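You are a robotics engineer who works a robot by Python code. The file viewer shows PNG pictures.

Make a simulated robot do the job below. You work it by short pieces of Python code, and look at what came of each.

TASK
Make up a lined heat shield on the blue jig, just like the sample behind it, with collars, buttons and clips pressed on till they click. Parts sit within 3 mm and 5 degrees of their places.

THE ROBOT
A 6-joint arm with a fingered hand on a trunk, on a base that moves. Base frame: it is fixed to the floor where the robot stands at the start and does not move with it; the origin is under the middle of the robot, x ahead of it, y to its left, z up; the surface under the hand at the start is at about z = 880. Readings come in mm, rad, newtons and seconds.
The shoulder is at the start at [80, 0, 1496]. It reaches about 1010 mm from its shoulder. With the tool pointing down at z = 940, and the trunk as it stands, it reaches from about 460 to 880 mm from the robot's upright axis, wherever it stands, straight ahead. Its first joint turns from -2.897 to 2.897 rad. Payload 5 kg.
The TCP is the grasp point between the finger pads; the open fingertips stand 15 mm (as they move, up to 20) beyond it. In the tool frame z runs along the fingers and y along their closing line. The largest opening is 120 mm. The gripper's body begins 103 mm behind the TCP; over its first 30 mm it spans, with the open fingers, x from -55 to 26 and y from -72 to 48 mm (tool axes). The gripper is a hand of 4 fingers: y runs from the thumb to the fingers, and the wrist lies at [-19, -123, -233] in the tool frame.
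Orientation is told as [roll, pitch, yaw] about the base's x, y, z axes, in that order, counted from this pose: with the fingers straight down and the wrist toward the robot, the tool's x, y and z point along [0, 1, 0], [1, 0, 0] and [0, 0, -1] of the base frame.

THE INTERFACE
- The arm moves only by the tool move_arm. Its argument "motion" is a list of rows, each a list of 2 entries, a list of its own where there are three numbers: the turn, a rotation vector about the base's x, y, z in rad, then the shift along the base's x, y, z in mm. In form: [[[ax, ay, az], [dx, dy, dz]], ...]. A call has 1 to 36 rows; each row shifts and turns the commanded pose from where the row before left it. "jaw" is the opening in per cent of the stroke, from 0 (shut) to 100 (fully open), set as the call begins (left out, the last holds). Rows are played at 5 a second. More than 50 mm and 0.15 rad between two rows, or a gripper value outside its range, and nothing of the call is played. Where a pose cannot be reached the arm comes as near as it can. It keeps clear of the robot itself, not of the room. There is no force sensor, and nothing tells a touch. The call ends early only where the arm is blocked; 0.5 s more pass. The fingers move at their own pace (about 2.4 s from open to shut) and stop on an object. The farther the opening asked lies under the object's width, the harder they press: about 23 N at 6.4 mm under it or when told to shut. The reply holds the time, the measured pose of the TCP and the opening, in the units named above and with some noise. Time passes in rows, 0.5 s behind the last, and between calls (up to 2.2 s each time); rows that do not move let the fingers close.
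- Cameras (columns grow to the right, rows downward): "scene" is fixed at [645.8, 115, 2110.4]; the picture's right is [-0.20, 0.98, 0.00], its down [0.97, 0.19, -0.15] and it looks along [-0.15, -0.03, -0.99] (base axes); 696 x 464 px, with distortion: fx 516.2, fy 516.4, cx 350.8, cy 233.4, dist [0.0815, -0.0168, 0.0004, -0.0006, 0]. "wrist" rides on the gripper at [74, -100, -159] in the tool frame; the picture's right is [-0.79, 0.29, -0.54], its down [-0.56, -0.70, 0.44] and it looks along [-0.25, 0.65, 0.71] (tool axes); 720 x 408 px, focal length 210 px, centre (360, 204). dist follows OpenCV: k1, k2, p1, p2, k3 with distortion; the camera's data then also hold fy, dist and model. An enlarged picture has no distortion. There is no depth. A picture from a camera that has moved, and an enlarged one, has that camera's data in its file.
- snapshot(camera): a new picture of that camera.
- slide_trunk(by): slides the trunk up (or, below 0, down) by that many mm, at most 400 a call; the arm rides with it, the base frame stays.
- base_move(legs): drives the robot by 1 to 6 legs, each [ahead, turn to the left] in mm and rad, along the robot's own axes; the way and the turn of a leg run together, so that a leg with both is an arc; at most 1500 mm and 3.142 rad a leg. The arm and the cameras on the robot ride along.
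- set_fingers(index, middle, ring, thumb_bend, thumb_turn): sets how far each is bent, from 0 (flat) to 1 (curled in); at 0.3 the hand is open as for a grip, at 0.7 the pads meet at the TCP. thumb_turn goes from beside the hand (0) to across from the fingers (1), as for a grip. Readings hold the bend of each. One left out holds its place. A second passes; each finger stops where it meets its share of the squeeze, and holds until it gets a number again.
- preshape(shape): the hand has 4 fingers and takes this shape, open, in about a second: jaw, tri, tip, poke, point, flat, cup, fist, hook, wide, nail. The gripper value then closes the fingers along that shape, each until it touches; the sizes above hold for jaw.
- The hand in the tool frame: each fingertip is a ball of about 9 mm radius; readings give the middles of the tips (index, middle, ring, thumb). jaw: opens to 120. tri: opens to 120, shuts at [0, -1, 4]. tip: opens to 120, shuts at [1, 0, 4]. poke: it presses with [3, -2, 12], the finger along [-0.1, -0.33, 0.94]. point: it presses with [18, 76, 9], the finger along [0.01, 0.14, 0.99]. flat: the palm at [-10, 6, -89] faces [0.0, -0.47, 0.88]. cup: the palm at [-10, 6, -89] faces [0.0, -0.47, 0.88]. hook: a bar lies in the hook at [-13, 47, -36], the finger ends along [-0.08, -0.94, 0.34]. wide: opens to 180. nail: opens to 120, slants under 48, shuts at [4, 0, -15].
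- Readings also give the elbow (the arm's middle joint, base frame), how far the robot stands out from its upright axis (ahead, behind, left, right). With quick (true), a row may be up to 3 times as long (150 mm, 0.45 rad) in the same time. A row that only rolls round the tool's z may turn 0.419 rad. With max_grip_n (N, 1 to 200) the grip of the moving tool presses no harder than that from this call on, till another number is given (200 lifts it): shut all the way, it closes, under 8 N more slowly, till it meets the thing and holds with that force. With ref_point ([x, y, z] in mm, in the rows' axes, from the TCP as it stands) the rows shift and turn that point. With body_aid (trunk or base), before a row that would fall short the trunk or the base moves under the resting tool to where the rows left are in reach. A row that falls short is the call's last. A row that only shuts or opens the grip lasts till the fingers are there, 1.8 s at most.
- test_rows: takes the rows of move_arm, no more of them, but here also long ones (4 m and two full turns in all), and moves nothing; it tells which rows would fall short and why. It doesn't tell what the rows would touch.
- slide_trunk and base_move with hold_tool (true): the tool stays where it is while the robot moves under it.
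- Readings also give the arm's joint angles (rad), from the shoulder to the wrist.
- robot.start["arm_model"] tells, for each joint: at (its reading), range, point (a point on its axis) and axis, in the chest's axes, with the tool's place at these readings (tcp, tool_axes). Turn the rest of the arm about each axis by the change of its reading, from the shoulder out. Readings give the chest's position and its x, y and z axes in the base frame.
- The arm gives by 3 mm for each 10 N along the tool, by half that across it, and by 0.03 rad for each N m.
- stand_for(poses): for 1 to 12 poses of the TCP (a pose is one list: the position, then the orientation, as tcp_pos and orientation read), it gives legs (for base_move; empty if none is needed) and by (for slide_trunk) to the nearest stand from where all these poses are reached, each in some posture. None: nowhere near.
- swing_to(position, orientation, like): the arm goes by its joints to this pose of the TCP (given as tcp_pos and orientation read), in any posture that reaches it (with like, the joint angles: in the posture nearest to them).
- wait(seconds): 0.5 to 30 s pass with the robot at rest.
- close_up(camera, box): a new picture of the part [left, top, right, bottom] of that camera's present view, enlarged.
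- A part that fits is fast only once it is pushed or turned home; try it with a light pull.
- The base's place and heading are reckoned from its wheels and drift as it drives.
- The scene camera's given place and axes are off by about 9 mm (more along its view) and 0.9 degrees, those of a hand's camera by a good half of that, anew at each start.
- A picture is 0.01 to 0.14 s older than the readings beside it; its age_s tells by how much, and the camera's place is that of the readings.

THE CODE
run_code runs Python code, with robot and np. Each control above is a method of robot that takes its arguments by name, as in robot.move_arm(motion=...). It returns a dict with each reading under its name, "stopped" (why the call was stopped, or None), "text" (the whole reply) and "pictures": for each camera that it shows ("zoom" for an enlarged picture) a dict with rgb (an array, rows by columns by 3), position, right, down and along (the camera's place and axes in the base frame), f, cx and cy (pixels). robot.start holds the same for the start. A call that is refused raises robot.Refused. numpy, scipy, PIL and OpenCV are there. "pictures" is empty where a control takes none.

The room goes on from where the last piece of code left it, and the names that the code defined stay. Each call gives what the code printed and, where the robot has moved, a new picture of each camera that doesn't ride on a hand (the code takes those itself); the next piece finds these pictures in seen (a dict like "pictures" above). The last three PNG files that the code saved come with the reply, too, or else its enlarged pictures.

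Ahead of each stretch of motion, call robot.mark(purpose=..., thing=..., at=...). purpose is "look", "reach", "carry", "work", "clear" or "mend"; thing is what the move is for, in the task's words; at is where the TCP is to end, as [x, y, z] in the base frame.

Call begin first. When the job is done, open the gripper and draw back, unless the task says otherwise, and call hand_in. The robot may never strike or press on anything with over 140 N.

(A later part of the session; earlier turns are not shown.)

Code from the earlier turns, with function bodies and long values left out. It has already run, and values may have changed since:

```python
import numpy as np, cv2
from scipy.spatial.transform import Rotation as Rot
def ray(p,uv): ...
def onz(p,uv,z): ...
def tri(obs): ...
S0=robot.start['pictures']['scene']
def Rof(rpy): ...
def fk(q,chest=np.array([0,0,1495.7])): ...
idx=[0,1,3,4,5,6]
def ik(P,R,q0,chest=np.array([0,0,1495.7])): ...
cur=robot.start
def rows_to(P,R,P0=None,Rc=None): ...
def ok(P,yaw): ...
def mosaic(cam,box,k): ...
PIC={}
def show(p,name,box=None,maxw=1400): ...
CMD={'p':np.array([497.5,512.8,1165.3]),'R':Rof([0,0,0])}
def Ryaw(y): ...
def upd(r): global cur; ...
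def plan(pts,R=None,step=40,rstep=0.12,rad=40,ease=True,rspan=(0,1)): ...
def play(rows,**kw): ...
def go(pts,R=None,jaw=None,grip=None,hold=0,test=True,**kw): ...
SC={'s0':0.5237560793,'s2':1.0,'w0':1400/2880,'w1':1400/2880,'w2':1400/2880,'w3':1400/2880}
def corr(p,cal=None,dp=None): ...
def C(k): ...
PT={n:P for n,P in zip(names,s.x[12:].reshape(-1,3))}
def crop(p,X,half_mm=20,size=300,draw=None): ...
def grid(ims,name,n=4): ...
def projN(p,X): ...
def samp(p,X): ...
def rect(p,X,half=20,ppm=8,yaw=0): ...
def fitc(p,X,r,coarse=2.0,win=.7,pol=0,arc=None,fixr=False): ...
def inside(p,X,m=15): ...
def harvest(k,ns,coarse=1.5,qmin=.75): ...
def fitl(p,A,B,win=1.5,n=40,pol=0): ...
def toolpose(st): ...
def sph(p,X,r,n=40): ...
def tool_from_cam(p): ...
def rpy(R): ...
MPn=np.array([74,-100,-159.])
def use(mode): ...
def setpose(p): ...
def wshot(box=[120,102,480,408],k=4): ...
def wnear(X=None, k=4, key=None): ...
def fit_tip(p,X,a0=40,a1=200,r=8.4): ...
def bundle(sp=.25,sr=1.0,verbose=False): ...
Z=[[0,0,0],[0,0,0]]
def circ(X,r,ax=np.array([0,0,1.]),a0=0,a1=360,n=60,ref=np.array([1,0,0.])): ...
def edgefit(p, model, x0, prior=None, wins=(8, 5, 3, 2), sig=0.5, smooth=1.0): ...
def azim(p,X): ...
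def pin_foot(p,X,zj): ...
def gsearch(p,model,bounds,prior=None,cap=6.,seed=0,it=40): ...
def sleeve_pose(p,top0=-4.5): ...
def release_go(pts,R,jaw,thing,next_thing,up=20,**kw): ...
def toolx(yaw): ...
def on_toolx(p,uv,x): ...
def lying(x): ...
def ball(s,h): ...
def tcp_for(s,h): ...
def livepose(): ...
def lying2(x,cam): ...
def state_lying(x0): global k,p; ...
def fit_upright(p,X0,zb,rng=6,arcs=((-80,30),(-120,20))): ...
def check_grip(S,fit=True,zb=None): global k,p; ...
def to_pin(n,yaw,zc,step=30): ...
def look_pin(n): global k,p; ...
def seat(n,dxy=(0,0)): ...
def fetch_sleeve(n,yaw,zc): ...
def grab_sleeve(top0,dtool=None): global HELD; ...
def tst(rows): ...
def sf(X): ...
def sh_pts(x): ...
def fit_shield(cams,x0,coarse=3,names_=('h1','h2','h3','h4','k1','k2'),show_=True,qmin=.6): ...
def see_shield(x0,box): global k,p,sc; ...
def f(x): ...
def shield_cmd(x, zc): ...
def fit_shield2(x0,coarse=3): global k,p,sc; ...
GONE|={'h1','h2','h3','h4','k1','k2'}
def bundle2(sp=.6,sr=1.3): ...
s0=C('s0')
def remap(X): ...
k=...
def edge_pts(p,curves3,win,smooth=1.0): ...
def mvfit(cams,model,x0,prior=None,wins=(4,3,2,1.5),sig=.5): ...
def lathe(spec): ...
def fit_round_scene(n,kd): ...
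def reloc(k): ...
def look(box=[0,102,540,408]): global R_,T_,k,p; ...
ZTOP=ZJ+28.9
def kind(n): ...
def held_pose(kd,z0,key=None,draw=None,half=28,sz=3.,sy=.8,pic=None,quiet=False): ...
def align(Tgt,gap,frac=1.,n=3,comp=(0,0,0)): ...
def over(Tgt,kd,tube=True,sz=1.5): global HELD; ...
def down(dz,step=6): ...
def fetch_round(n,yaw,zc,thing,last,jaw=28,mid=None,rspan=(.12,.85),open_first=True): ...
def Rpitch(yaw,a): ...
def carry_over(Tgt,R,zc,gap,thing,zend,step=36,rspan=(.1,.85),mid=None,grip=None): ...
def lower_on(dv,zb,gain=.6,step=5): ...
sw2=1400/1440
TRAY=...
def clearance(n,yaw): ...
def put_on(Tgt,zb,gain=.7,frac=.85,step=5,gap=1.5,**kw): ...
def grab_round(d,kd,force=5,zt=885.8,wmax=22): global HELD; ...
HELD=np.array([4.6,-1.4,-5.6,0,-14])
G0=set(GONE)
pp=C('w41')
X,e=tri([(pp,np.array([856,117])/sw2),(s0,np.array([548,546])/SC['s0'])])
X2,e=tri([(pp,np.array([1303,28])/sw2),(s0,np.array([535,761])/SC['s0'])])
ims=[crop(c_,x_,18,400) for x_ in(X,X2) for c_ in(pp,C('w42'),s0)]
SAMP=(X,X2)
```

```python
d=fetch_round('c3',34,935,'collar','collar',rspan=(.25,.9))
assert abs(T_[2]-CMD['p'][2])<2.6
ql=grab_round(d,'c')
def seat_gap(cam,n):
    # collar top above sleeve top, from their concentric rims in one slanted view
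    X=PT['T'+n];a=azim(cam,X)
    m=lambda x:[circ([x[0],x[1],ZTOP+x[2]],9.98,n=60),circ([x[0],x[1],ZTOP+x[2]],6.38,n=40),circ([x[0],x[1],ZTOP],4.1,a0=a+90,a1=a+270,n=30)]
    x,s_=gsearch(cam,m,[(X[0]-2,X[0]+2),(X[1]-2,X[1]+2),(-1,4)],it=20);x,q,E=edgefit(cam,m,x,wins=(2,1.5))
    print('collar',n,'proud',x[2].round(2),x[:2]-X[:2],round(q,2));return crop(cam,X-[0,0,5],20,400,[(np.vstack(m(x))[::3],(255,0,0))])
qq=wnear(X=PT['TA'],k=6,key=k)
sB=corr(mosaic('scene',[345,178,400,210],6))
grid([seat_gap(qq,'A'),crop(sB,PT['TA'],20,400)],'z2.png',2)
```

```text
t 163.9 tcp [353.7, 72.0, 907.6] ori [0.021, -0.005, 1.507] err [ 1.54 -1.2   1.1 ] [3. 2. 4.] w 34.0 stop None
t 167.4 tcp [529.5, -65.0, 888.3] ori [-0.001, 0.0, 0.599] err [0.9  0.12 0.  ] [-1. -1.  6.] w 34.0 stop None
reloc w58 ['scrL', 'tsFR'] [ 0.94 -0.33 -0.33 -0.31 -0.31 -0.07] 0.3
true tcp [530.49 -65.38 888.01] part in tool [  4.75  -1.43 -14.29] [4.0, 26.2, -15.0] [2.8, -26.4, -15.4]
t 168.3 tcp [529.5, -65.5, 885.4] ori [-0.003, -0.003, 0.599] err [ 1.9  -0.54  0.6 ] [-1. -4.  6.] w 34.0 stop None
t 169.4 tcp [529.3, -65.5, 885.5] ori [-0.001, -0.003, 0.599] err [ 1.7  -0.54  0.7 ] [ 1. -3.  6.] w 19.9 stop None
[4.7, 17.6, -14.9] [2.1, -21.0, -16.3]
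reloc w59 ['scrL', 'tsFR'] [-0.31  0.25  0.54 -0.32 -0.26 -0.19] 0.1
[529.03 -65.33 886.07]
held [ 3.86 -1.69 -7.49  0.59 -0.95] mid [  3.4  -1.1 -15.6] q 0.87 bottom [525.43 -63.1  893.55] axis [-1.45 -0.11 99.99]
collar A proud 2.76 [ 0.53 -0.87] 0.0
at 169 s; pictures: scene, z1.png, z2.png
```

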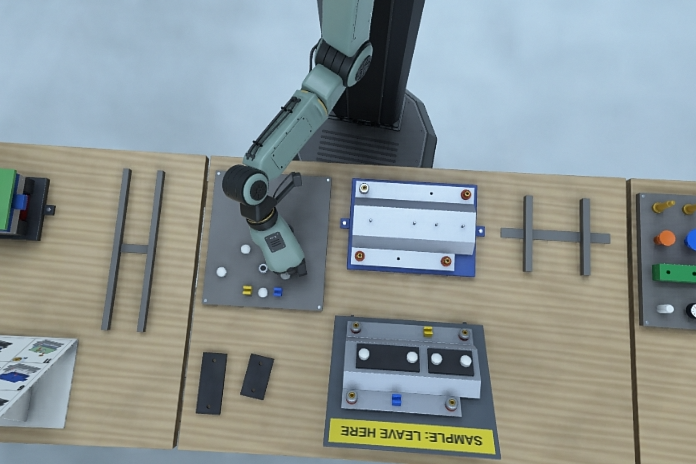

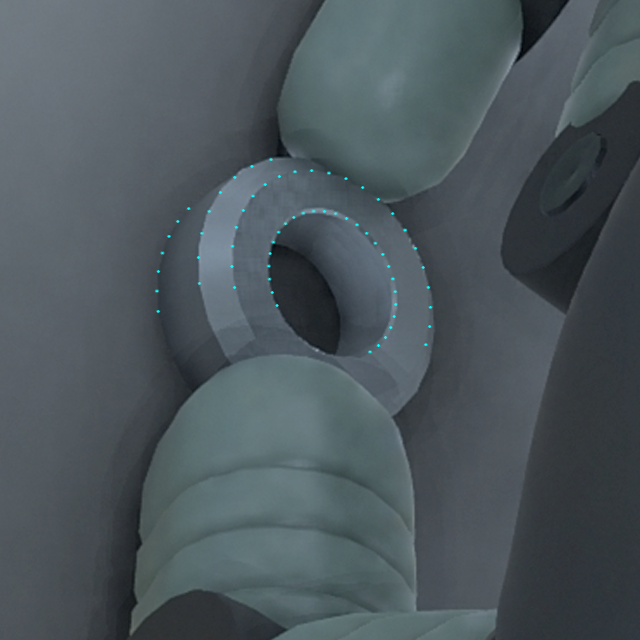

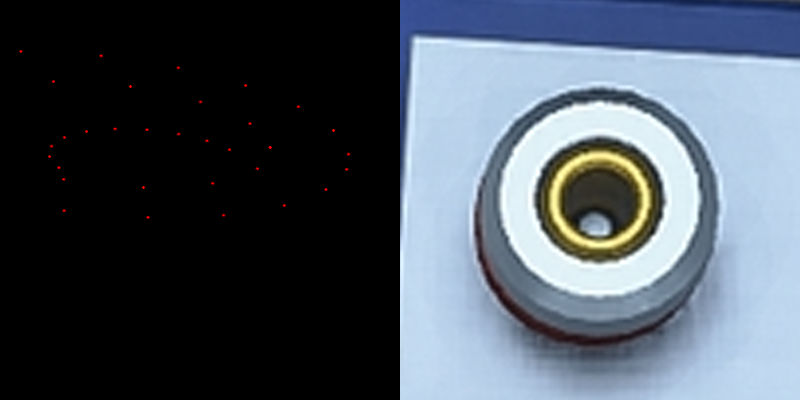

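```python
HELD=np.array([HELD[0],-1.2,-7.4,0,0])
carry_over(PT['TB'],Ryaw(88),948,3.5,'collar',908,step=36,rspan=(.05,.7))
dv=over(PT['TB'],'c',sz=.7)
```

```text
t 173.2 tcp [321.6, 310.5, 919.3] ori [0.003, 0.003, 1.535] err [-0.48  0.02 -1.55] [-3.  3. -1.] w 15.8 stop None
[5.1, 15.8, -15.4] [3.0, -21.0, -16.4]
reloc w60 ['TD', 'Jk1'] [-0.47  0.25  1.61  0.19  0.07 -0.55] 0.3
held [  3.75  -2.21  -6.36   1.79 -11.95] mid [  4.05  -2.   -15.9 ] q 0.92 bottom [317.36 308.68 927.3 ] axis [ -1.89 -11.53  99.32]
move by [ 1.02  0.74 -2.85] true err [-0.91  0.25  0.07]
at 173 s; pictures: scene, z1.png
```

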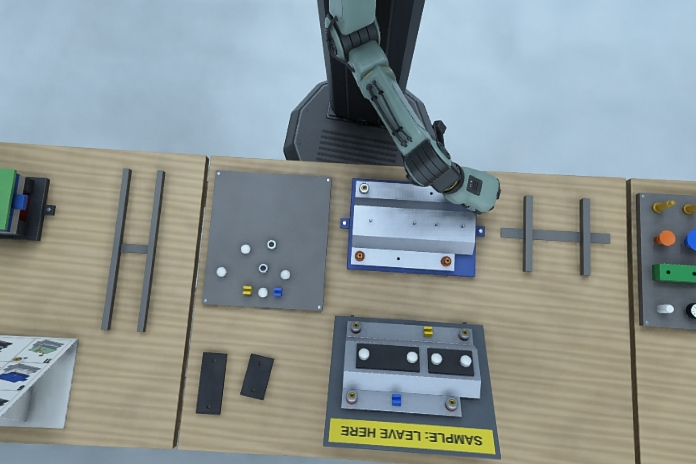

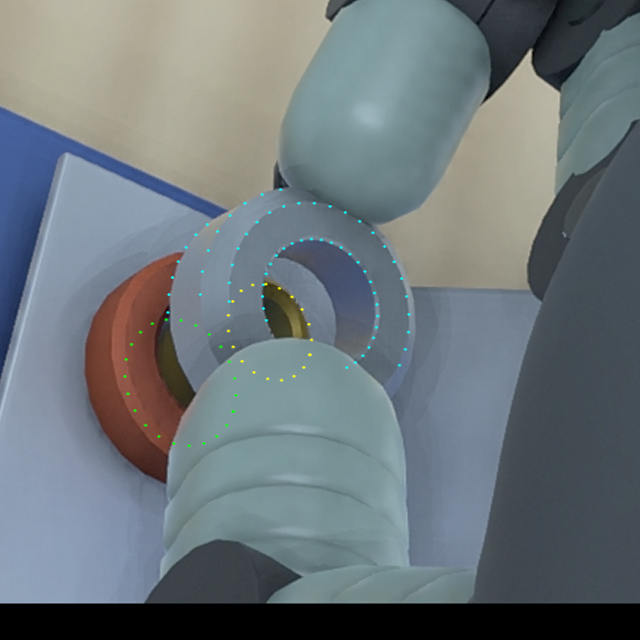

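```python
put_on(PT['TB'],915.3,gain=.7,frac=.95,step=4,gap=2)
dv=over(PT['TB'],'c',sz=.7)
```

```text
t 174.7 tcp [322.5, 310.8, 911.9] ori [0.016, 0.106, 1.535] err [-0.18  0.51  3.31] [ 4.  2. -2.] w 16.5 stop None
reloc w61 ['TD'] [ 0.41 -0.59 -1.46 -0.07  0.77  0.18] 0.2
held [  3.85  -1.35  -5.58  -1.17 -11.87] mid [  4.   -1.5 -16.4] q 0.92 bottom [318.99 309.6  916.14] axis [ 2.78 -1.31 99.95]
move by [-0.6  -0.18  8.31] true err [ 0.09 -0.07  1.79]
at 175 s; pictures: scene, z1.png
```

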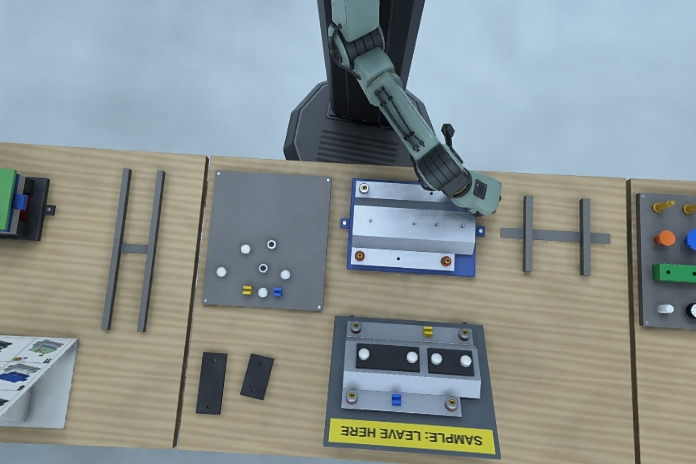

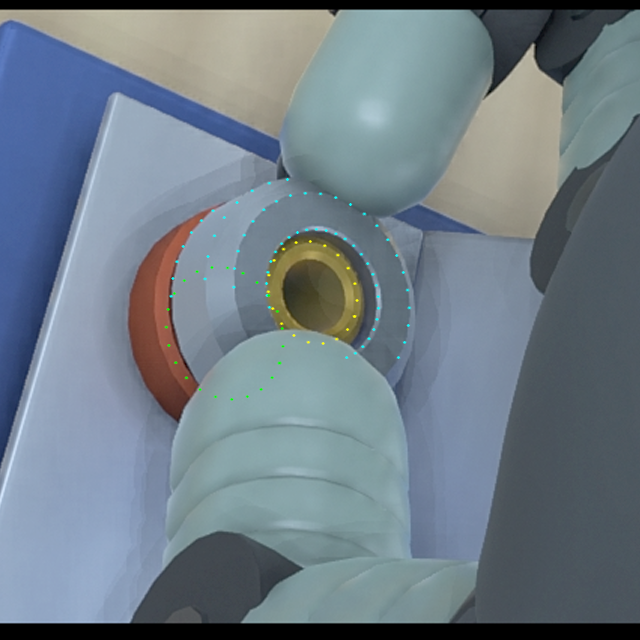

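```python
d=fetch_round('c2',60,948,'collar','collar',rspan=(.35,.92))
assert abs(T_[2]-CMD['p'][2])<2.6
ql=grab_round(d,'c');assert ql>.7 and 14<cur['width']<23
HELD=np.array([HELD[0],-1.5,-6.8,0,-6])
carry_over(PT['TD'],Rpitch(88,.06),936,3.8,'collar',908,step=36)
dv=over(PT['TD'],'c',sz=.9)
```

```text
t 176.0 tcp [324.1, 310.4, 909.2] ori [0.015, 0.107, 1.537] err [1.42 0.11 0.61] [3. 1. 0.] w 33.4 stop None
t 179.6 tcp [523.0, -120.3, 888.4] ori [0.007, -0.001, 1.053] err [ 1.52 -0.51  0.1 ] [4. 6. 6.] w 33.3 stop None
reloc w62 [] [ 0.33  0.25 -0.23  0.    0.    0.  ] None
true tcp [ 523.33 -120.05  888.17] part in tool [  5.26  -0.76 -14.11] [4.0, 26.4, -14.8] [3.5, -27.1, -16.0]
t 180.1 tcp [522.0, -119.6, 886.7] ori [0.005, -0.001, 1.052] err [ 1.55 -0.01  1.9 ] [3. 4. 5.] w 34.1 stop None
t 181.6 tcp [522.0, -119.2, 885.5] ori [0.005, -0.001, 1.052] err [1.55 0.39 0.7 ] [3. 4. 5.] w 18.5 stop None
[5.4, 16.6, -14.6] [2.9, -20.2, -16.5]
reloc w63 [] [-0.37 -0.39  0.13  0.    0.    0.  ] None
[ 521.63 -119.59  885.63]
held [ 4.11 -1.62 -8.06 -2.96 -0.02] mid [  4.15  -1.2  -15.55] q 0.84 bottom [ 517.3  -118.99  893.71] axis [ 2.95 -1.82 99.94]
t 185.2 tcp [486.4, 291.3, 920.7] ori [0.001, 0.06, 1.535] err [ 0.59  0.28 -0.97] [ 0.  1. -1.] w 17.2 stop None
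[4.7, 15.9, -14.9] [2.9, -20.2, -16.5]
reloc w64 [] [ 0.78 -0.34 -0.05  0.    0.    0.  ] None
held [  3.32  -1.24  -6.06   1.84 -13.84] mid [  3.8   -1.55 -15.7 ] q 0.99 bottom [483.84 290.2  926.78] axis [-2.   -7.67 99.69]
move by [-1.98 -0.13 -2.33] true err [ 1.38 -0.06 -1.02]
at 185 s; pictures: scene, z1.png
```

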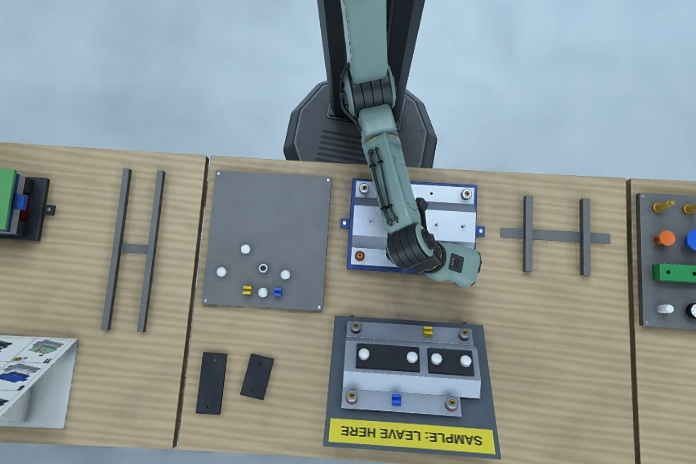

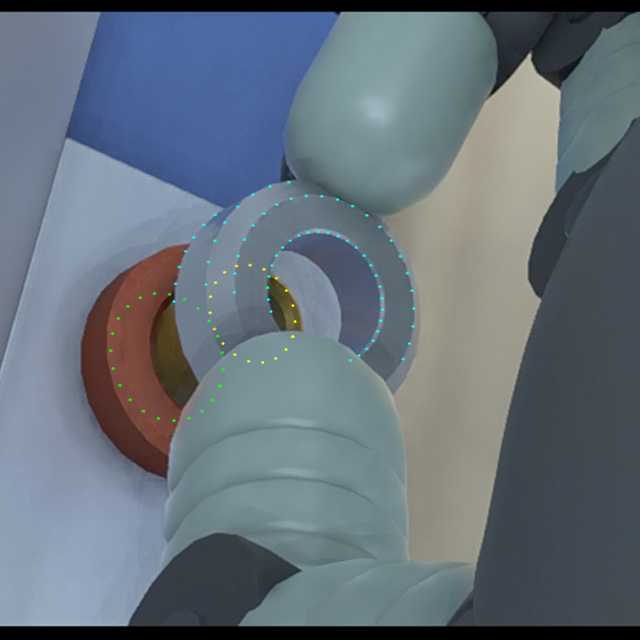

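```python
put_on(PT['TD'],915.6,gain=.75,frac=.95,step=4,gap=2)
dv=over(PT['TD'],'c',sz=.7)
```

```text
t 186.6 tcp [484.0, 290.3, 911.4] ori [0.015, 0.128, 1.538] err [-0.21 -0.17  1.01] [ 5. -2.  1.] w 17.2 stop None
reloc w65 ['Jk1', 'Jk2'] [ 0.36  0.88 -1.58  0.23  0.18 -1.89] 0.5
held [  3.12  -0.84  -5.61   0.52 -14.84] mid [  3.8   -1.55 -15.7 ] q 0.94 bottom [481.44 291.07 915.54] axis [ 0.92 -1.99 99.98]
move by [ 0.43 -1.    8.91] true err [ 0.26  0.61 -0.57]
at 187 s; pictures: scene, z1.png
```

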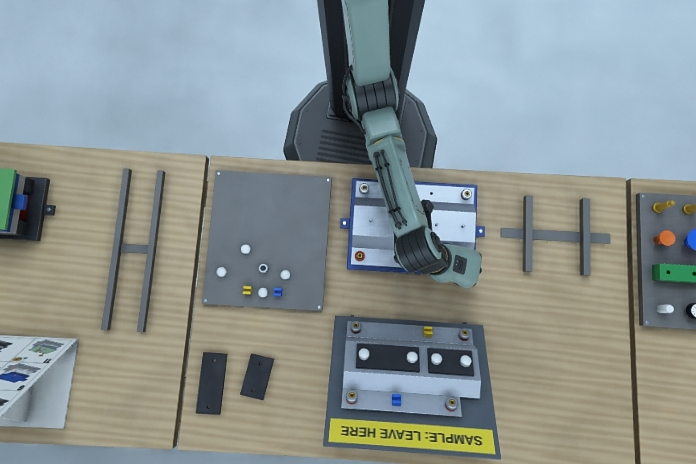

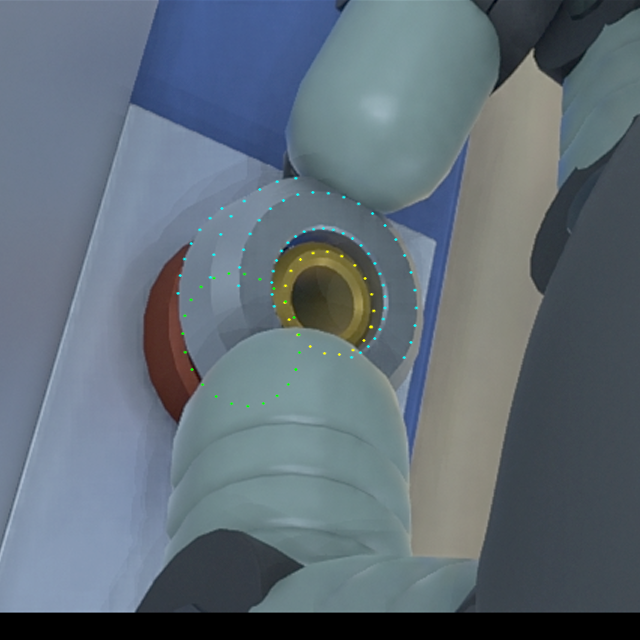

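```python
PIC['s4']=mosaic('scene',[200,235,316,312],6);_s0=s0;s0=C('s4')
for n in ['c4','b1','b2','b3','b4']: fit_round_scene(n,n[0]);TRAY[n]=(PT[n][:2].copy(),TRAY[n][1])
s0=_s0
d=fetch_round('c4',29,938,'collar','collar',jaw=26,rspan=(.2,.88))
q=wnear(key=k,X=T_+[0,0,10],k=3)
grid([crop(q,T_+[0,0,10],65,700)],'z2.png',1)
```

```text
c4 [ 576.77 -125.29] 1.0 [-0.02 -0.06]
b1 [ 540.74 -175.56] 0.825 [-0.03 -0.06]
b2 [ 603.29 -218.95] 0.925 [ 0.01 -0.05]
b3 [582.18 -71.26] 0.775 [-0.34 -0.2 ]
b4 [ 632.07 -113.76] 0.7625 [ 0.03 -0.04]
t 188.1 tcp [483.6, 290.4, 910.9] ori [0.015, 0.128, 1.538] err [-0.61 -0.07  0.51] [ 5. -2.  1.] w 31.3 stop None
t 191.8 tcp [577.5, -126.2, 886.7] ori [0.004, 0.0, 0.508] err [-0.99  2.14 -1.6 ] [3. 2. 2.] w 31.2 stop None
reloc w66 ['scrL', 'tsFR', 'tsFL'] [ 0.01 -0.79  1.01 -2.44 -1.62 -0.41] 0.6
true tcp [ 577.76 -127.43  887.94] part in tool [  2.37   0.18 -14.34] [4.0, 24.8, -14.3] [2.3, -26.1, -16.2]
at 192 s; pictures: scene, z2.png
```

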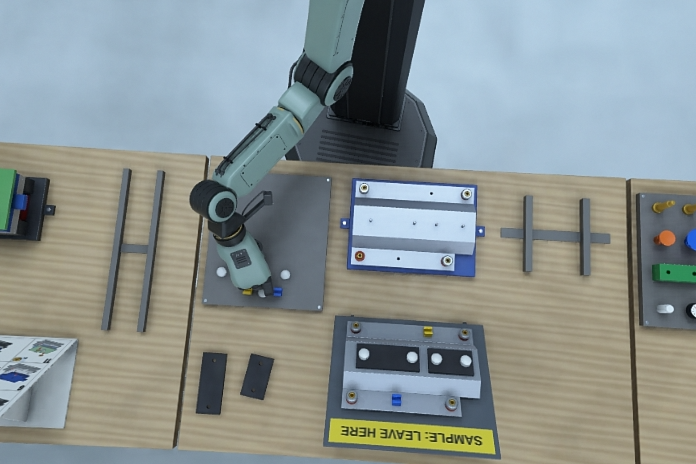

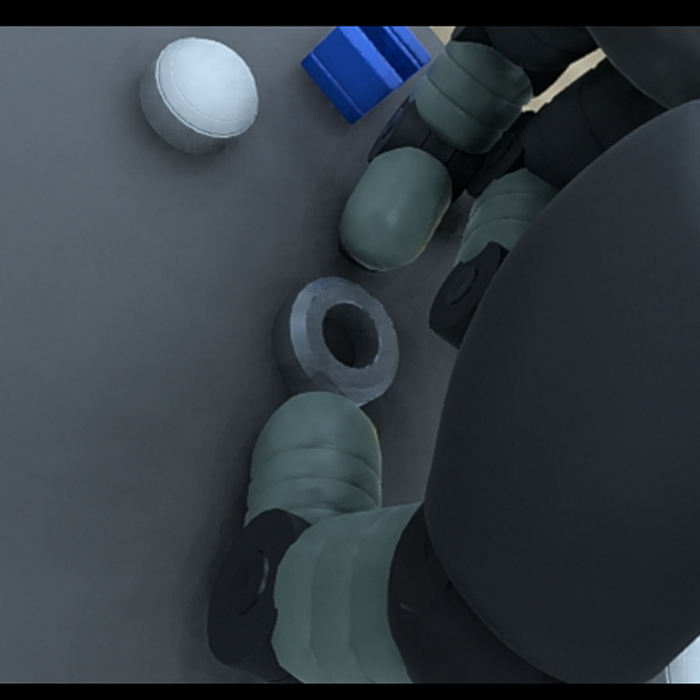

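```python
ql=grab_round(d,'c');assert ql>.7 and 14<cur['width']<23
HELD=np.array([3.6,-1.4,-6.5,0,-9])
carry_over(PT['TC'],Rpitch(88,.09),932,3.8,'collar',908,step=30,rspan=(.15,.85))
dv=over(PT['TC'],'c',sz=.9)
```

```text
t 192.4 tcp [579.1, -127.9, 886.3] ori [0.004, 0.0, 0.51] err [0.06 0.97 1.5 ] [3. 2. 4.] w 31.6 stop None
t 193.5 tcp [579.3, -128.0, 885.9] ori [0.004, 0.0, 0.508] err [0.26 0.87 1.1 ] [3. 2. 2.] w 20.0 stop None
[4.9, 16.8, -16.5] [3.4, -21.2, -17.0]
reloc w67 ['tsFR', 'tsFL'] [-0.06 -0.49 -0.32 -1.33 -0.28  0.43] 0.4
[ 579.29 -128.65  885.63]
held [ 4.45 -1.63 -7.52 -1.93  0.11] mid [  4.15  -1.6  -16.75] q 0.82 bottom [ 575.72 -125.57  893.16] axis [ 1.2  -1.85 99.98]
t 197.0 tcp [511.0, 92.5, 923.2] ori [-0.001, 0.093, 1.537] err [-0.45  0.26  1.25] [-3. -1.  1.] w 15.2 stop None
[4.6, 16.0, -14.1] [2.6, -19.8, -15.3]
reloc w68 ['scrL', 'tsFR', 'TA', 'Jk1', 'Jk2'] [ 0.22  0.84 -0.88 -0.98 -0.38  0.62] 1.0
held [  4.99  -2.04  -5.36  -2.01 -11.14] mid [  3.6  -1.3 -14.7] q 0.91 bottom [506.18  91.87 927.79] axis [ 1.8  -1.76 99.97]
move by [ 1.84 -0.31 -3.34] true err [-0.22  0.98  0.32]
at 197 s; pictures: scene, z1.png
```

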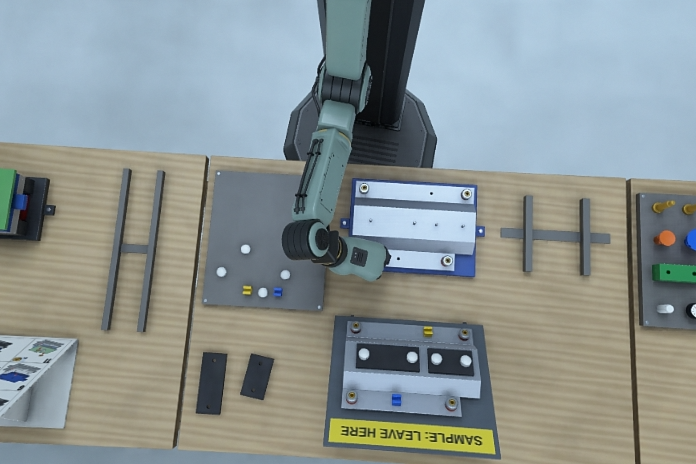

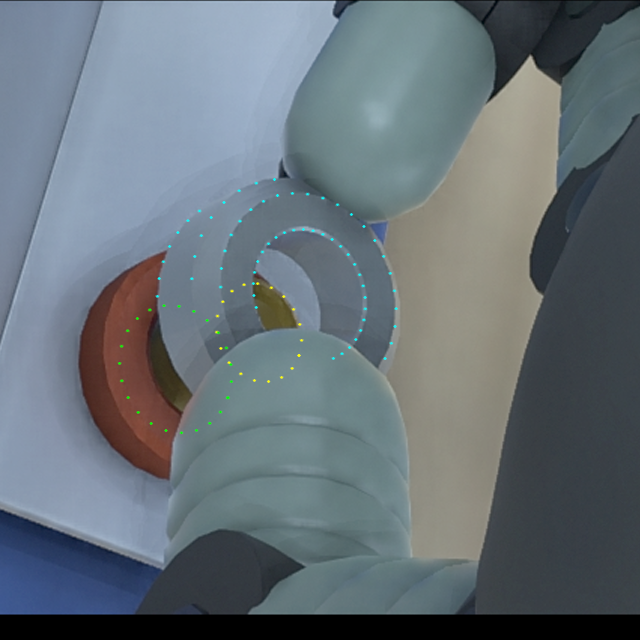

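```python
put_on(PT['TC'],915.6,gain=.75,frac=.9,step=4,gap=2)
dv=over(PT['TC'],'c',sz=.7)
s=SC['s0'];ims=[]
PAD={}
for n,a,b in [('S',(251,663),(230,745)),('L',(109,652),(94,792))]:
    A=onz(s0,np.array(a)/s,888);B=onz(s0,np.array(b)/s,888);print(n,A,B,np.linalg.norm(A-B));PAD[n]=(A,B)
ims=[crop(C(k_),(PAD['S'][0]+PAD['S'][1])/2,70,450) for k_ in['s0','w41','w3','w19']]+[crop(C(k_),(PAD['L'][0]+PAD['L'][1])/2,90,450) for k_ in['s0','w19']]
grid(ims,'z2.png',3)
```

```text
t 198.4 tcp [513.8, 93.0, 912.0] ori [-0.017, 0.102, 1.536] err [0.88 1.08 2.18] [ 3. -0.  2.] w 15.9 stop None
reloc w69 ['scrL', 'tsFR', 'TA', 'Jk1', 'Jk2'] [-0.93  0.19 -0.65 -3.4  -0.71 -0.21] 1.1
held [  4.68  -1.4   -4.49  -3.4  -12.17] mid [  3.85  -0.95 -15.95] q 0.87 bottom [508.21  91.85 915.66] axis [ 1.55 -1.63 99.97]
move by [-0.19 -0.29  8.79] true err [0.09 0.68 1.31]
S [789.73 -87.   888.  ] [849.7  -89.48 888.  ] 60.01743325535021
L [ 802.04 -191.83  888.  ] [ 901.02 -179.76  888.  ] 99.7128429819278
at 198 s; pictures: scene, z1.png, z2.png
```

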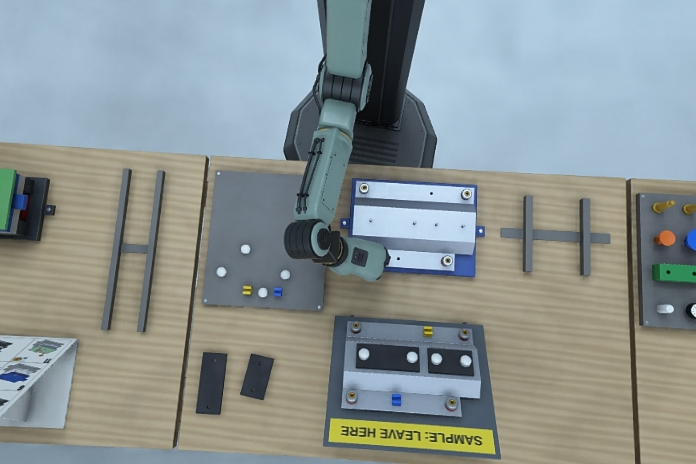

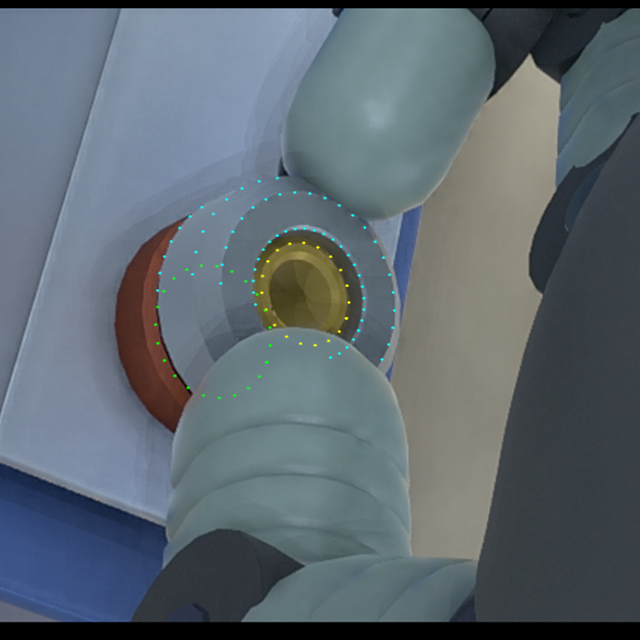

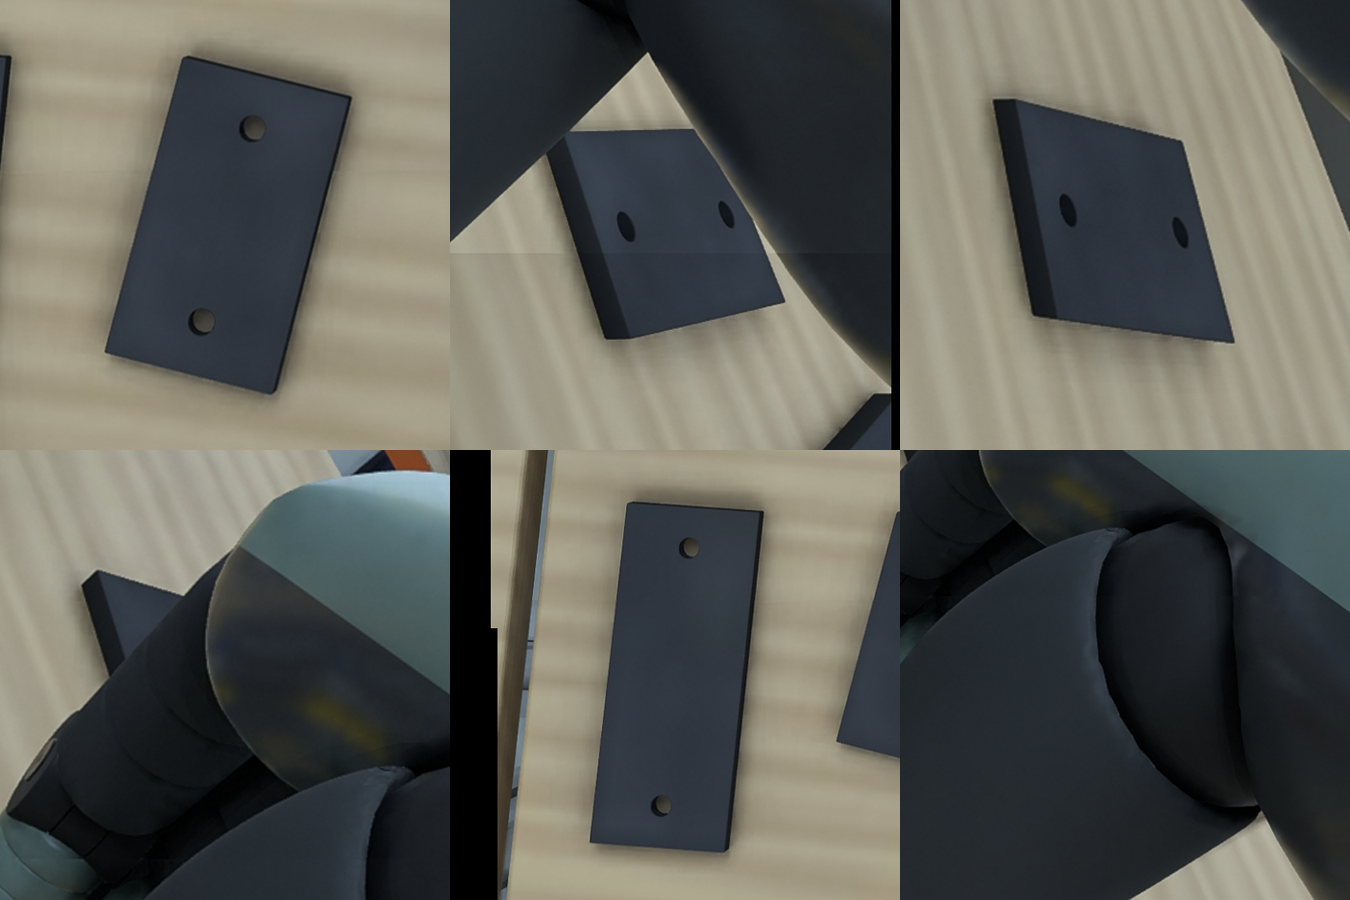

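```python
def seg(A,B,n=20,a=.06,b=.94): return np.array(A)+np.linspace(a,b,n)[:,None]*(np.array(B)-np.array(A))
def padgeo(cx,cy,th,L,W,D,zt):
    u=np.array([np.cos(th),np.sin(th),0]);v=np.array([-u[1],u[0],0]);c=np.array([cx,cy,zt])
    K=[c+a*L/2*u+b*W/2*v for a,b in[(-1,-1),(-1,1),(1,1),(1,-1)]]
    return K,[c-u*D/2,c+u*D/2]
def pm(x,p):
    K,H=padgeo(*x[:7]);dz=np.array([0,0,x[7]]);out=[]
    for i in range(4):
        A,B=K[i],K[(i+1)%4];nrm=(A+B)/2-np.r_[x[:2],x[6]]
        facing=nrm@(p['position']-A)>0
        out.append(seg(A,B))
        if facing: out.append(seg(A-dz,B-dz))
    return out+[circ(h,x[8],n=24) for h in H]
A,B=PAD['S'];x0=[*(A+B)[:2]/2,np.arctan2(*(B-A)[1::-1]),92,52,60,888,8,4]
cams=[s0,C('w41'),C('w3'),C('w2')]
xS,q=mvfit(cams,pm,x0,wins=(8,6,4,3,2,1.5),prior=lambda x:(x-np.array(x0))/np.array([3,3,.05,3,3,1,4,3,1]));print(xS,np.degrees(xS[2]),q)
A,B=PAD['L'];x0=[*(A+B)[:2]/2,np.arctan2(*(B-A)[1::-1]),132,xS[4],100,xS[6],xS[7],xS[8]]
xL,q=mvfit([s0,C('w1')],pm,x0,wins=(6,4,3,2,1.5),prior=lambda x:(x-np.array(x0))/np.array([3,3,.05,3,3,1,.1,.1,.1]));print(xL,np.degrees(xL[2]),q)
grid([crop(c_,np.r_[xS[:2],888],65,450,[(np.vstack(pm(xS,c_))[::2],(255,0,0))]) for c_ in cams]+[crop(c_,np.r_[xL[:2],888],85,450,[(np.vstack(pm(xL,c_))[::2],(255,0,0))]) for c_ in [s0,C('w1')]],'z1.png',3)
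```

```text
[819.53 -87.53  -0.05  91.98  53.83  60.07 888.74   7.46   4.03] -2.6922977925335507 0.8205521472392638
[ 851.8  -185.42    0.12  132.16   53.95  100.11  889.04    7.33    4.05] 6.910569342090399 0.9255952380952381
at 198 s; pictures: z1.png
```

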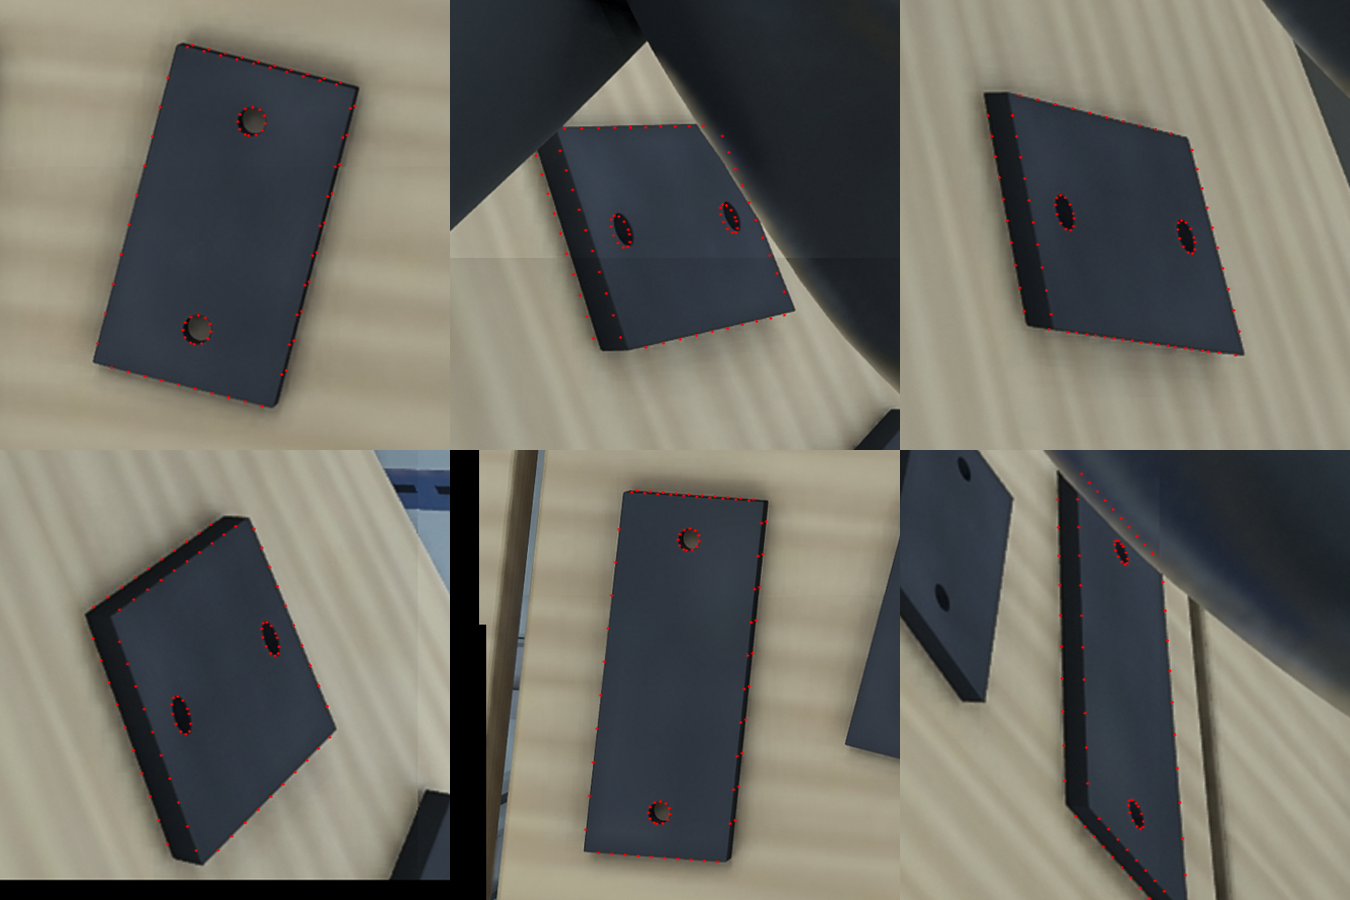

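```python
def Rlean(yaw,lean,pitch=0): return Ryaw(yaw)@Rot.from_rotvec([pitch,np.radians(lean),0]).as_matrix()
qn=np.array(cur['joint angles'])
for nm,x,yaw in [('L',xL,-83.1),('S',xS,-92.7),('L',xL,96.9),('S',xS,87.3)]:
    for dz in(-150,-250,-350):
        out=[]
        for lean in(0,8,15):
            R=Rlean(yaw,lean*np.sign(-yaw));P=np.r_[x[:2],881]-R@[3.6,0,-7.8]
            q,e=ik(P,R,[0,.8,0,.8,.5*np.sign(yaw),-1.5,-1.5*np.sign(yaw)],np.array([0,0,1495.7+dz]));pts=fk(q,np.array([0,0,1495.7+dz]))[2]
            out.append((lean,round(e),q[[3,5]].round(2).tolist(),round(pts[3][2]),pts[5].round().tolist()))
        print(nm,yaw,dz,out)
poses=[[*(np.r_[x[:2],881]-Ryaw(y)@[3.6,0,-7.8]).tolist(),0,0,float(np.radians(y))] for x,y in[(xL,-83.1),(xS,-92.7)]]
print(robot.stand_for(poses=poses)['text'])
print(robot.stand_for(poses=poses+[[419,150,924,0,0,.13],[402,280,924,0,0,.13]])['text'])
```

```text
L -83.1 -150 [(0, 19, [0.21, -1.24], 1217, [790.0, -66.0, 1110.0]), (8, 0, [0.39, -1.23], 1181, [783.0, -70.0, 1101.0]), (15, 0, [0.72, -1.26], 1118, [757.0, -73.0, 1093.0])]
L -83.1 -250 [(0, 0, [0.3, -1.42], 1154, [814.0, -66.0, 1106.0]), (8, 0, [0.77, -1.51], 1065, [783.0, -70.0, 1101.0]), (15, 0, [0.97, -1.48], 1027, [757.0, -73.0, 1093.0])]
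L -83.1 -350 [(0, 0, [0.58, -1.66], 1056, [814.0, -66.0, 1106.0]), (8, 0, [0.89, -1.68], 997, [783.0, -70.0, 1101.0]), (15, 0, [1.07, -1.65], 962, [757.0, -73.0, 1093.0])]
S -92.7 -150 [(0, 8, [0.21, -1.44], 1217, [792.0, 35.0, 1108.0]), (8, 0, [0.63, -1.52], 1138, [771.0, 38.0, 1101.0]), (15, 0, [0.85, -1.51], 1096, [745.0, 39.0, 1093.0])]
S -92.7 -250 [(0, 0, [0.6, -1.74], 1098, [802.0, 36.0, 1106.0]), (8, 0, [0.9, -1.75], 1043, [771.0, 38.0, 1101.0]), (15, 0, [1.07, -1.71], 1010, [745.0, 39.0, 1093.0])]
S -92.7 -350 [(0, 0, [0.74, -1.91], 1026, [802.0, 36.0, 1106.0]), (8, 0, [1.0, -1.9], 978, [771.0, 38.0, 1101.0]), (15, 0, [1.16, -1.86], 946, [745.0, 39.0, 1093.0])]
L 96.9 -150 [(0, 110, [0.21, -1.48], 1234, [757.0, -253.0, 1141.0]), (8, 90, [0.21, -1.43], 1230, [751.0, -262.0, 1133.0]), (15, 74, [0.21, -1.38], 1225, [745.0, -271.0, 1124.0])]
L 96.9 -250 [(0, 94, [0.21, -1.61], 1181, [774.0, -262.0, 1128.0]), (8, 73, [0.21, -1.56], 1178, [769.0, -272.0, 1121.0]), (15, 56, [0.21, -1.52], 1174, [764.0, -282.0, 1114.0])]
L 96.9 -350 [(0, 87, [0.21, -1.73], 1130, [781.0, -267.0, 1118.0]), (8, 65, [0.21, -1.68], 1128, [777.0, -278.0, 1113.0]), (15, 47, [0.21, -1.63], 1125, [773.0, -288.0, 1108.0])]
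S 87.3 -150 [(0, 53, [0.21, -1.44], 1224, [771.0, -191.0, 1123.0]), (8, 31, [0.21, -1.38], 1221, [767.0, -197.0, 1116.0]), (15, 12, [0.21, -1.33], 1216, [763.0, -203.0, 1108.0])]
S 87.3 -250 [(0, 35, [0.21, -1.58], 1174, [792.0, -199.0, 1114.0]), (8, 12, [0.21, -1.52], 1172, [790.0, -205.0, 1109.0]), (15, 0, [0.52, -1.59], 1111, [778.0, -209.0, 1104.0])]
S 87.3 -350 [(0, 27, [0.21, -1.7], 1126, [802.0, -203.0, 1109.0]), (8, 4, [0.21, -1.64], 1125, [800.0, -209.0, 1107.0]), (15, 0, [0.69, -1.76], 1034, [778.0, -209.0, 1104.0])]
legs: [[0.0, 0.321], [237.2, 0.0], [0.0, -0.321]]
by: -100.0
legs: [[0.0, 0.321], [237.2, 0.0], [0.0, -0.321]]
by: 0.0
at 198 s; pictures: scene
```

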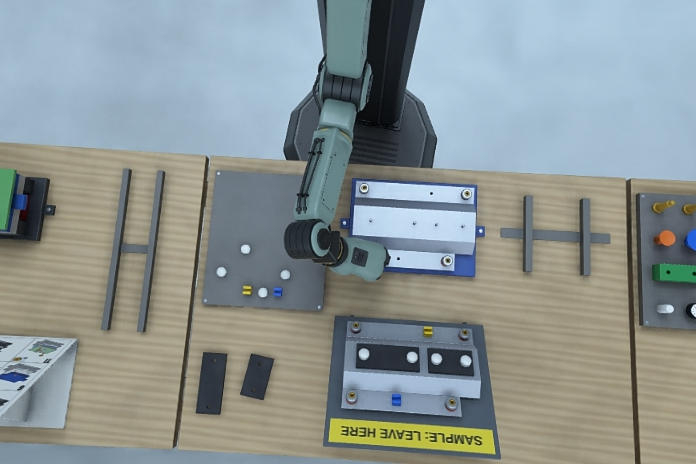

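```python
X,X2=SAMP;e1=(X2-X)/np.linalg.norm(X2-X);e2=np.array([-e1[1],e1[0],0]);e2/=np.linalg.norm(e2);nn=np.cross(e1,e2)
S00=corr(dict(S0,cam='scene'))
for uv in[(335,316),(324,445),(483,324),(500,459)]:
    o,d=ray(S00,uv);print(o+d*((X-29*nn-o)@nn)/(d@nn))
def plan_y(pts,y0,y1,Rend,**kw):
    # like plan, for a long turn: yaw is interpolated the long or short way as given
    Rs=CMD['R'];dy=np.radians(y1-y0)
    rest=Rot.from_matrix(Rs.T@Rot.from_rotvec([0,0,-dy]).as_matrix()@Rend).as_rotvec()
    keep=CMD['R'];rows=plan(pts,Rot.from_rotvec([0,0,dy/2]).as_matrix()@Rs,rstep=.068,**kw)
    u=np.r_[0,np.cumsum([r[0][2] for r in rows])]/(dy/2)
    Rs_=[Rot.from_rotvec([0,0,dy*a]).as_matrix()@Rs@Rot.from_rotvec(rest*a).as_matrix() for a in u]
    return [[Rot.from_matrix(b@a.T).as_rotvec().tolist(),r[1]] for a,b,r in zip(Rs_[:-1],Rs_[1:],rows)]
def sim(rows,dz=0,q=None,P=None,R=None):
    q=np.array(cur['joint angles']) if q is None else q;P=CMD['p'].copy() if P is None else P.copy();R=CMD['R'] if R is None else R;ch=np.array([0,0,1495.7+dz])
    for i,(a,d) in enumerate(rows):
        P=P+d;R=Rot.from_rotvec(a).as_matrix()@R;q,e=ik(P,R,q,ch);pts=fk(q,ch)[2]
        if i%3==0 or i==len(rows)-1:print(P.round(),round(e),q[idx],'elbow',pts[3].round(),'wrist',pts[5].round(),'cam',(P+R@MPn).round())
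    return q
YSs=np.degrees(xS[2])-90;RS=Rlean(YSs,5);PS=np.r_[xS[:2],881]-RS@[3.6,0,-7.8];print(PS,rpy(RS))
c=CMD['p'].copy()
rows=plan_y([(c[0],c[1],950),(PS[0]-40,PS[1],1062),(PS[0],PS[1],1062)],88,YSs,RS,rad=30,step=45,rspan=(.07,1))
print(len(rows),tst(rows));q=sim(rows)
print('lowered');sim([[[0,0,0],[0,0,-160]],[[0,0,0],[0,0,PS[2]-902]]],-160,q,np.r_[PS[:2],1062],RS)
```

```text
[653.39  60.56 894.36]
[ 894.46   93.82 1047.52]
[605.86 397.07 892.29]
[ 852.09  426.52 1048.36]
[816.62 -87.4  872.92] [ 0.09  0.   -1.62]
28 OK
[513.  92. 913.] 0 [ 0.01  0.17  1.68  0.55 -1.79 -1.42] elbow [ 188.   -2. 1101.] wrist [ 525.   -6. 1158.] cam [ 433.   12. 1080.]
[523.  85. 951.] 0 [ 0.03  0.19  1.77  0.56 -1.82 -1.26] elbow [ 193.   -4. 1103.] wrist [ 522.  -15. 1195.] cam [ 434.   16. 1118.]
[559.  61. 970.] 0 [ 0.08  0.2   1.81  0.49 -1.71 -0.94] elbow [ 197.  -10. 1104.] wrist [ 521.  -36. 1212.] cam [ 451.   28. 1137.]
[596.  35. 985.] 0 [ 0.1   0.22  1.83  0.37 -1.59 -0.61] elbow [ 204.  -12. 1106.] wrist [ 523.  -44. 1227.] cam [ 483.   44. 1152.]
[ 634.   10. 1001.] 0 [ 0.08  0.25  1.82  0.18 -1.52 -0.24] elbow [ 218.  -12. 1111.] wrist [ 533.  -38. 1241.] cam [ 531.   59. 1168.]
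[ 671.  -16. 1017.] 0 [ 0.05  0.31  1.77 -0.05 -1.49  0.14] elbow [ 242.   -8. 1120.] wrist [ 556.  -23. 1255.] cam [ 593.   68. 1184.]
[ 709.  -41. 1033.] 0 [ 0.01  0.41  1.66 -0.28 -1.52  0.53] elbow [ 279.   -2. 1139.] wrist [ 596.   -4. 1269.] cam [ 666.   65. 1199.]
[ 746.  -67. 1049.] 0 [-0.02  0.56  1.46 -0.48 -1.6   0.91] elbow [ 329.    5. 1171.] wrist [ 652.   12. 1283.] cam [ 745.   49. 1215.]
[ 788.  -86. 1061.] 0 [-0.04  0.77  1.09 -0.62 -1.66  1.32] elbow [ 392.   12. 1231.] wrist [ 728.   25. 1293.] cam [ 829.   22. 1226.]
[ 817.  -87. 1062.] 0 [-0.05  0.99  0.65 -0.65 -1.62  1.66] elbow [ 441.   19. 1306.] wrist [ 783.   37. 1292.] cam [ 881.   10. 1227.]
lowered
[817. -87. 902.] 0 [-0.05  0.99  0.65 -0.65 -1.62  1.66] elbow [ 441.   19. 1146.] wrist [ 783.   37. 1132.] cam [ 881.   10. 1067.]
[817. -87. 873.] 0 [-0.05  1.01  0.53 -0.65 -1.54  1.72] elbow [ 445.   19. 1152.] wrist [ 783.   37. 1103.] cam [ 881.   10. 1038.]
at 198 s; pictures: scene
```

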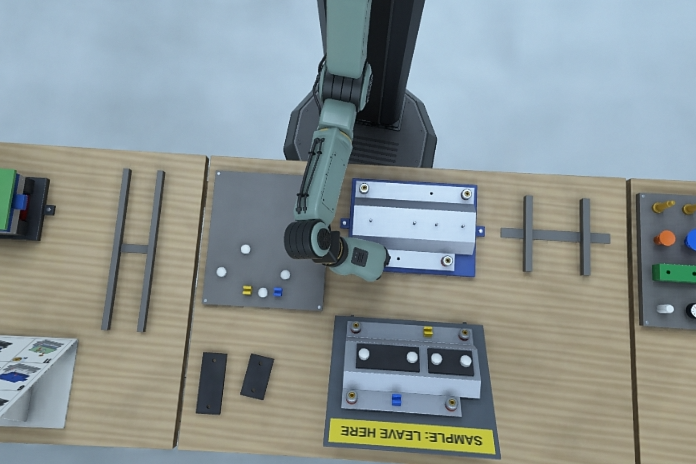

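```python
robot.mark(purpose='clear',thing='collar',at=[c[0],c[1],950.])
play([Z],jaw=28)
robot.mark(purpose='reach',thing='short black pad',at=PS.tolist())
play(rows,jaw=52)
print(cur['fingertips'],cur['chest position'],cur['joint angles'])
```

```text
t 200.0 tcp [512.9, 92.3, 909.2] ori [-0.017, 0.102, 1.536] err [-0.02  0.38 -0.62] [ 3. -0.  2.] w 33.6 stop None
t 206.0 tcp [815.9, -87.5, 1062.2] ori [0.084, 0.004, -1.617] err [-0.72 -0.1   0.2 ] [4. 3. 1.] w 62.2 stop None
[[-0.6, 40.0, -3.0], [-10.4, -3.9, -55.7], [-32.7, -8.8, -66.7], [0.0, -41.1, -4.8]] [-0.3, -0.2, 1495.8] [-0.051, 0.991, 0.0, 0.656, -0.648, -1.621, 1.655]
at 206 s; pictures: scene
```

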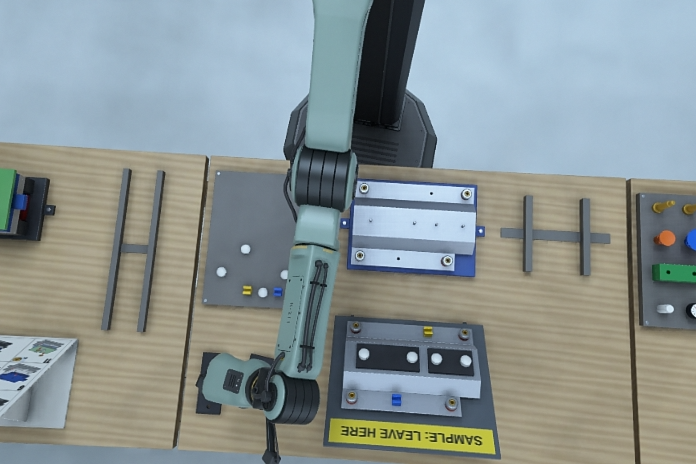

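```python
def trunk(by):
    r=robot.slide_trunk(by=by);CMD['p']=CMD['p']+[0,0,by];upd(r);print(r['chest position'],r['trunk travel left (down, up)'])
trunk(-160)
def pad_fit(cams,x0,fixz=True,tilt=False,wins=(6,4,3,2,1.5)):
    x0=np.array(x0);m=lambda y,p_:pm(np.r_[y[:3],x0[3:6],y[3],x0[7:]],p_)
    y0=np.r_[x0[:3],x0[6]]
    y,q=mvfit(cams,m,y0,wins=wins,prior=lambda y:(y-y0)/np.array([2,2,.03,.5]));return y,q,m
k=wshot([0,0,540,408]);p=reloc(k)
y,q,m=pad_fit([p],xS);print(y,y-np.r_[xS[:3],xS[6]],q)
y2,q2,m2=pad_fit([p],xL);print(y2,y2-np.r_[xL[:3],xL[6]],q2)
grid([crop(p,np.r_[xS[:2],888],80,700,[(np.vstack(m(y,p)),(255,0,0))])],'z1.png',1);show(PIC[k],'z2.png',maxw=1000)
```

```text
t 208.5 tcp [815.1, -88.7, 902.0] ori [0.087, 0.003, -1.618] err [-1.52 -1.3   0.  ] [ 3.  0. -0.] w 62.2 stop None
[-0.7, 1.7, 1335.2] [-615.0, 225.0]
reloc w70 [] [0.42 0.46 1.19 0.   0.   0.  ] None
[819.68 -87.96  -0.05 889.5 ] [ 0.15 -0.43 -0.    0.75] 0.8928571428571429
Traceback (most recent call last):
  File "code113", line 11, in <module>
    y2,q2,m2=pad_fit([p],xL);print(y2,y2-np.r_[xL[:3],xL[6]],q2)
             ~~~~~~~^^^^^^^^
  File "code113", line 8, in pad_fit
    y,q=mvfit(cams,m,y0,wins=wins,prior=lambda y:(y-y0)/np.array([2,2,.03,.5]));return y,q,m
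        ~~~~~^^^^^^^^^^^^^^^^^^^^^^^^^^^^^^^^^^^^^^^^^^^^^^^^^^^^^^^^^^^^^^^^^^
  File "code72", line 20, in mvfit
    s=least_squares(f,x,loss=loss,x_scale='jac');x=s.x
  File "code72", line 16, in f
    r=[((np.vstack([projN(p,c) for c in model(x,p)])-E)*N).sum(1)*ok/(sig*sc) for p,(E,N,ok,sc) in zip(cams,D)]
         ~~~~~~~~~~~~~~~~~~~~~~~~~~~~~~~~~~~~~~~~~~~^~
ValueError: operands could not be broadcast together with shapes (168,2) (148,2)
at 208 s; pictures: scene, 1290_zoom.png, 1291_zoom.png, 1292_zoom.png
```

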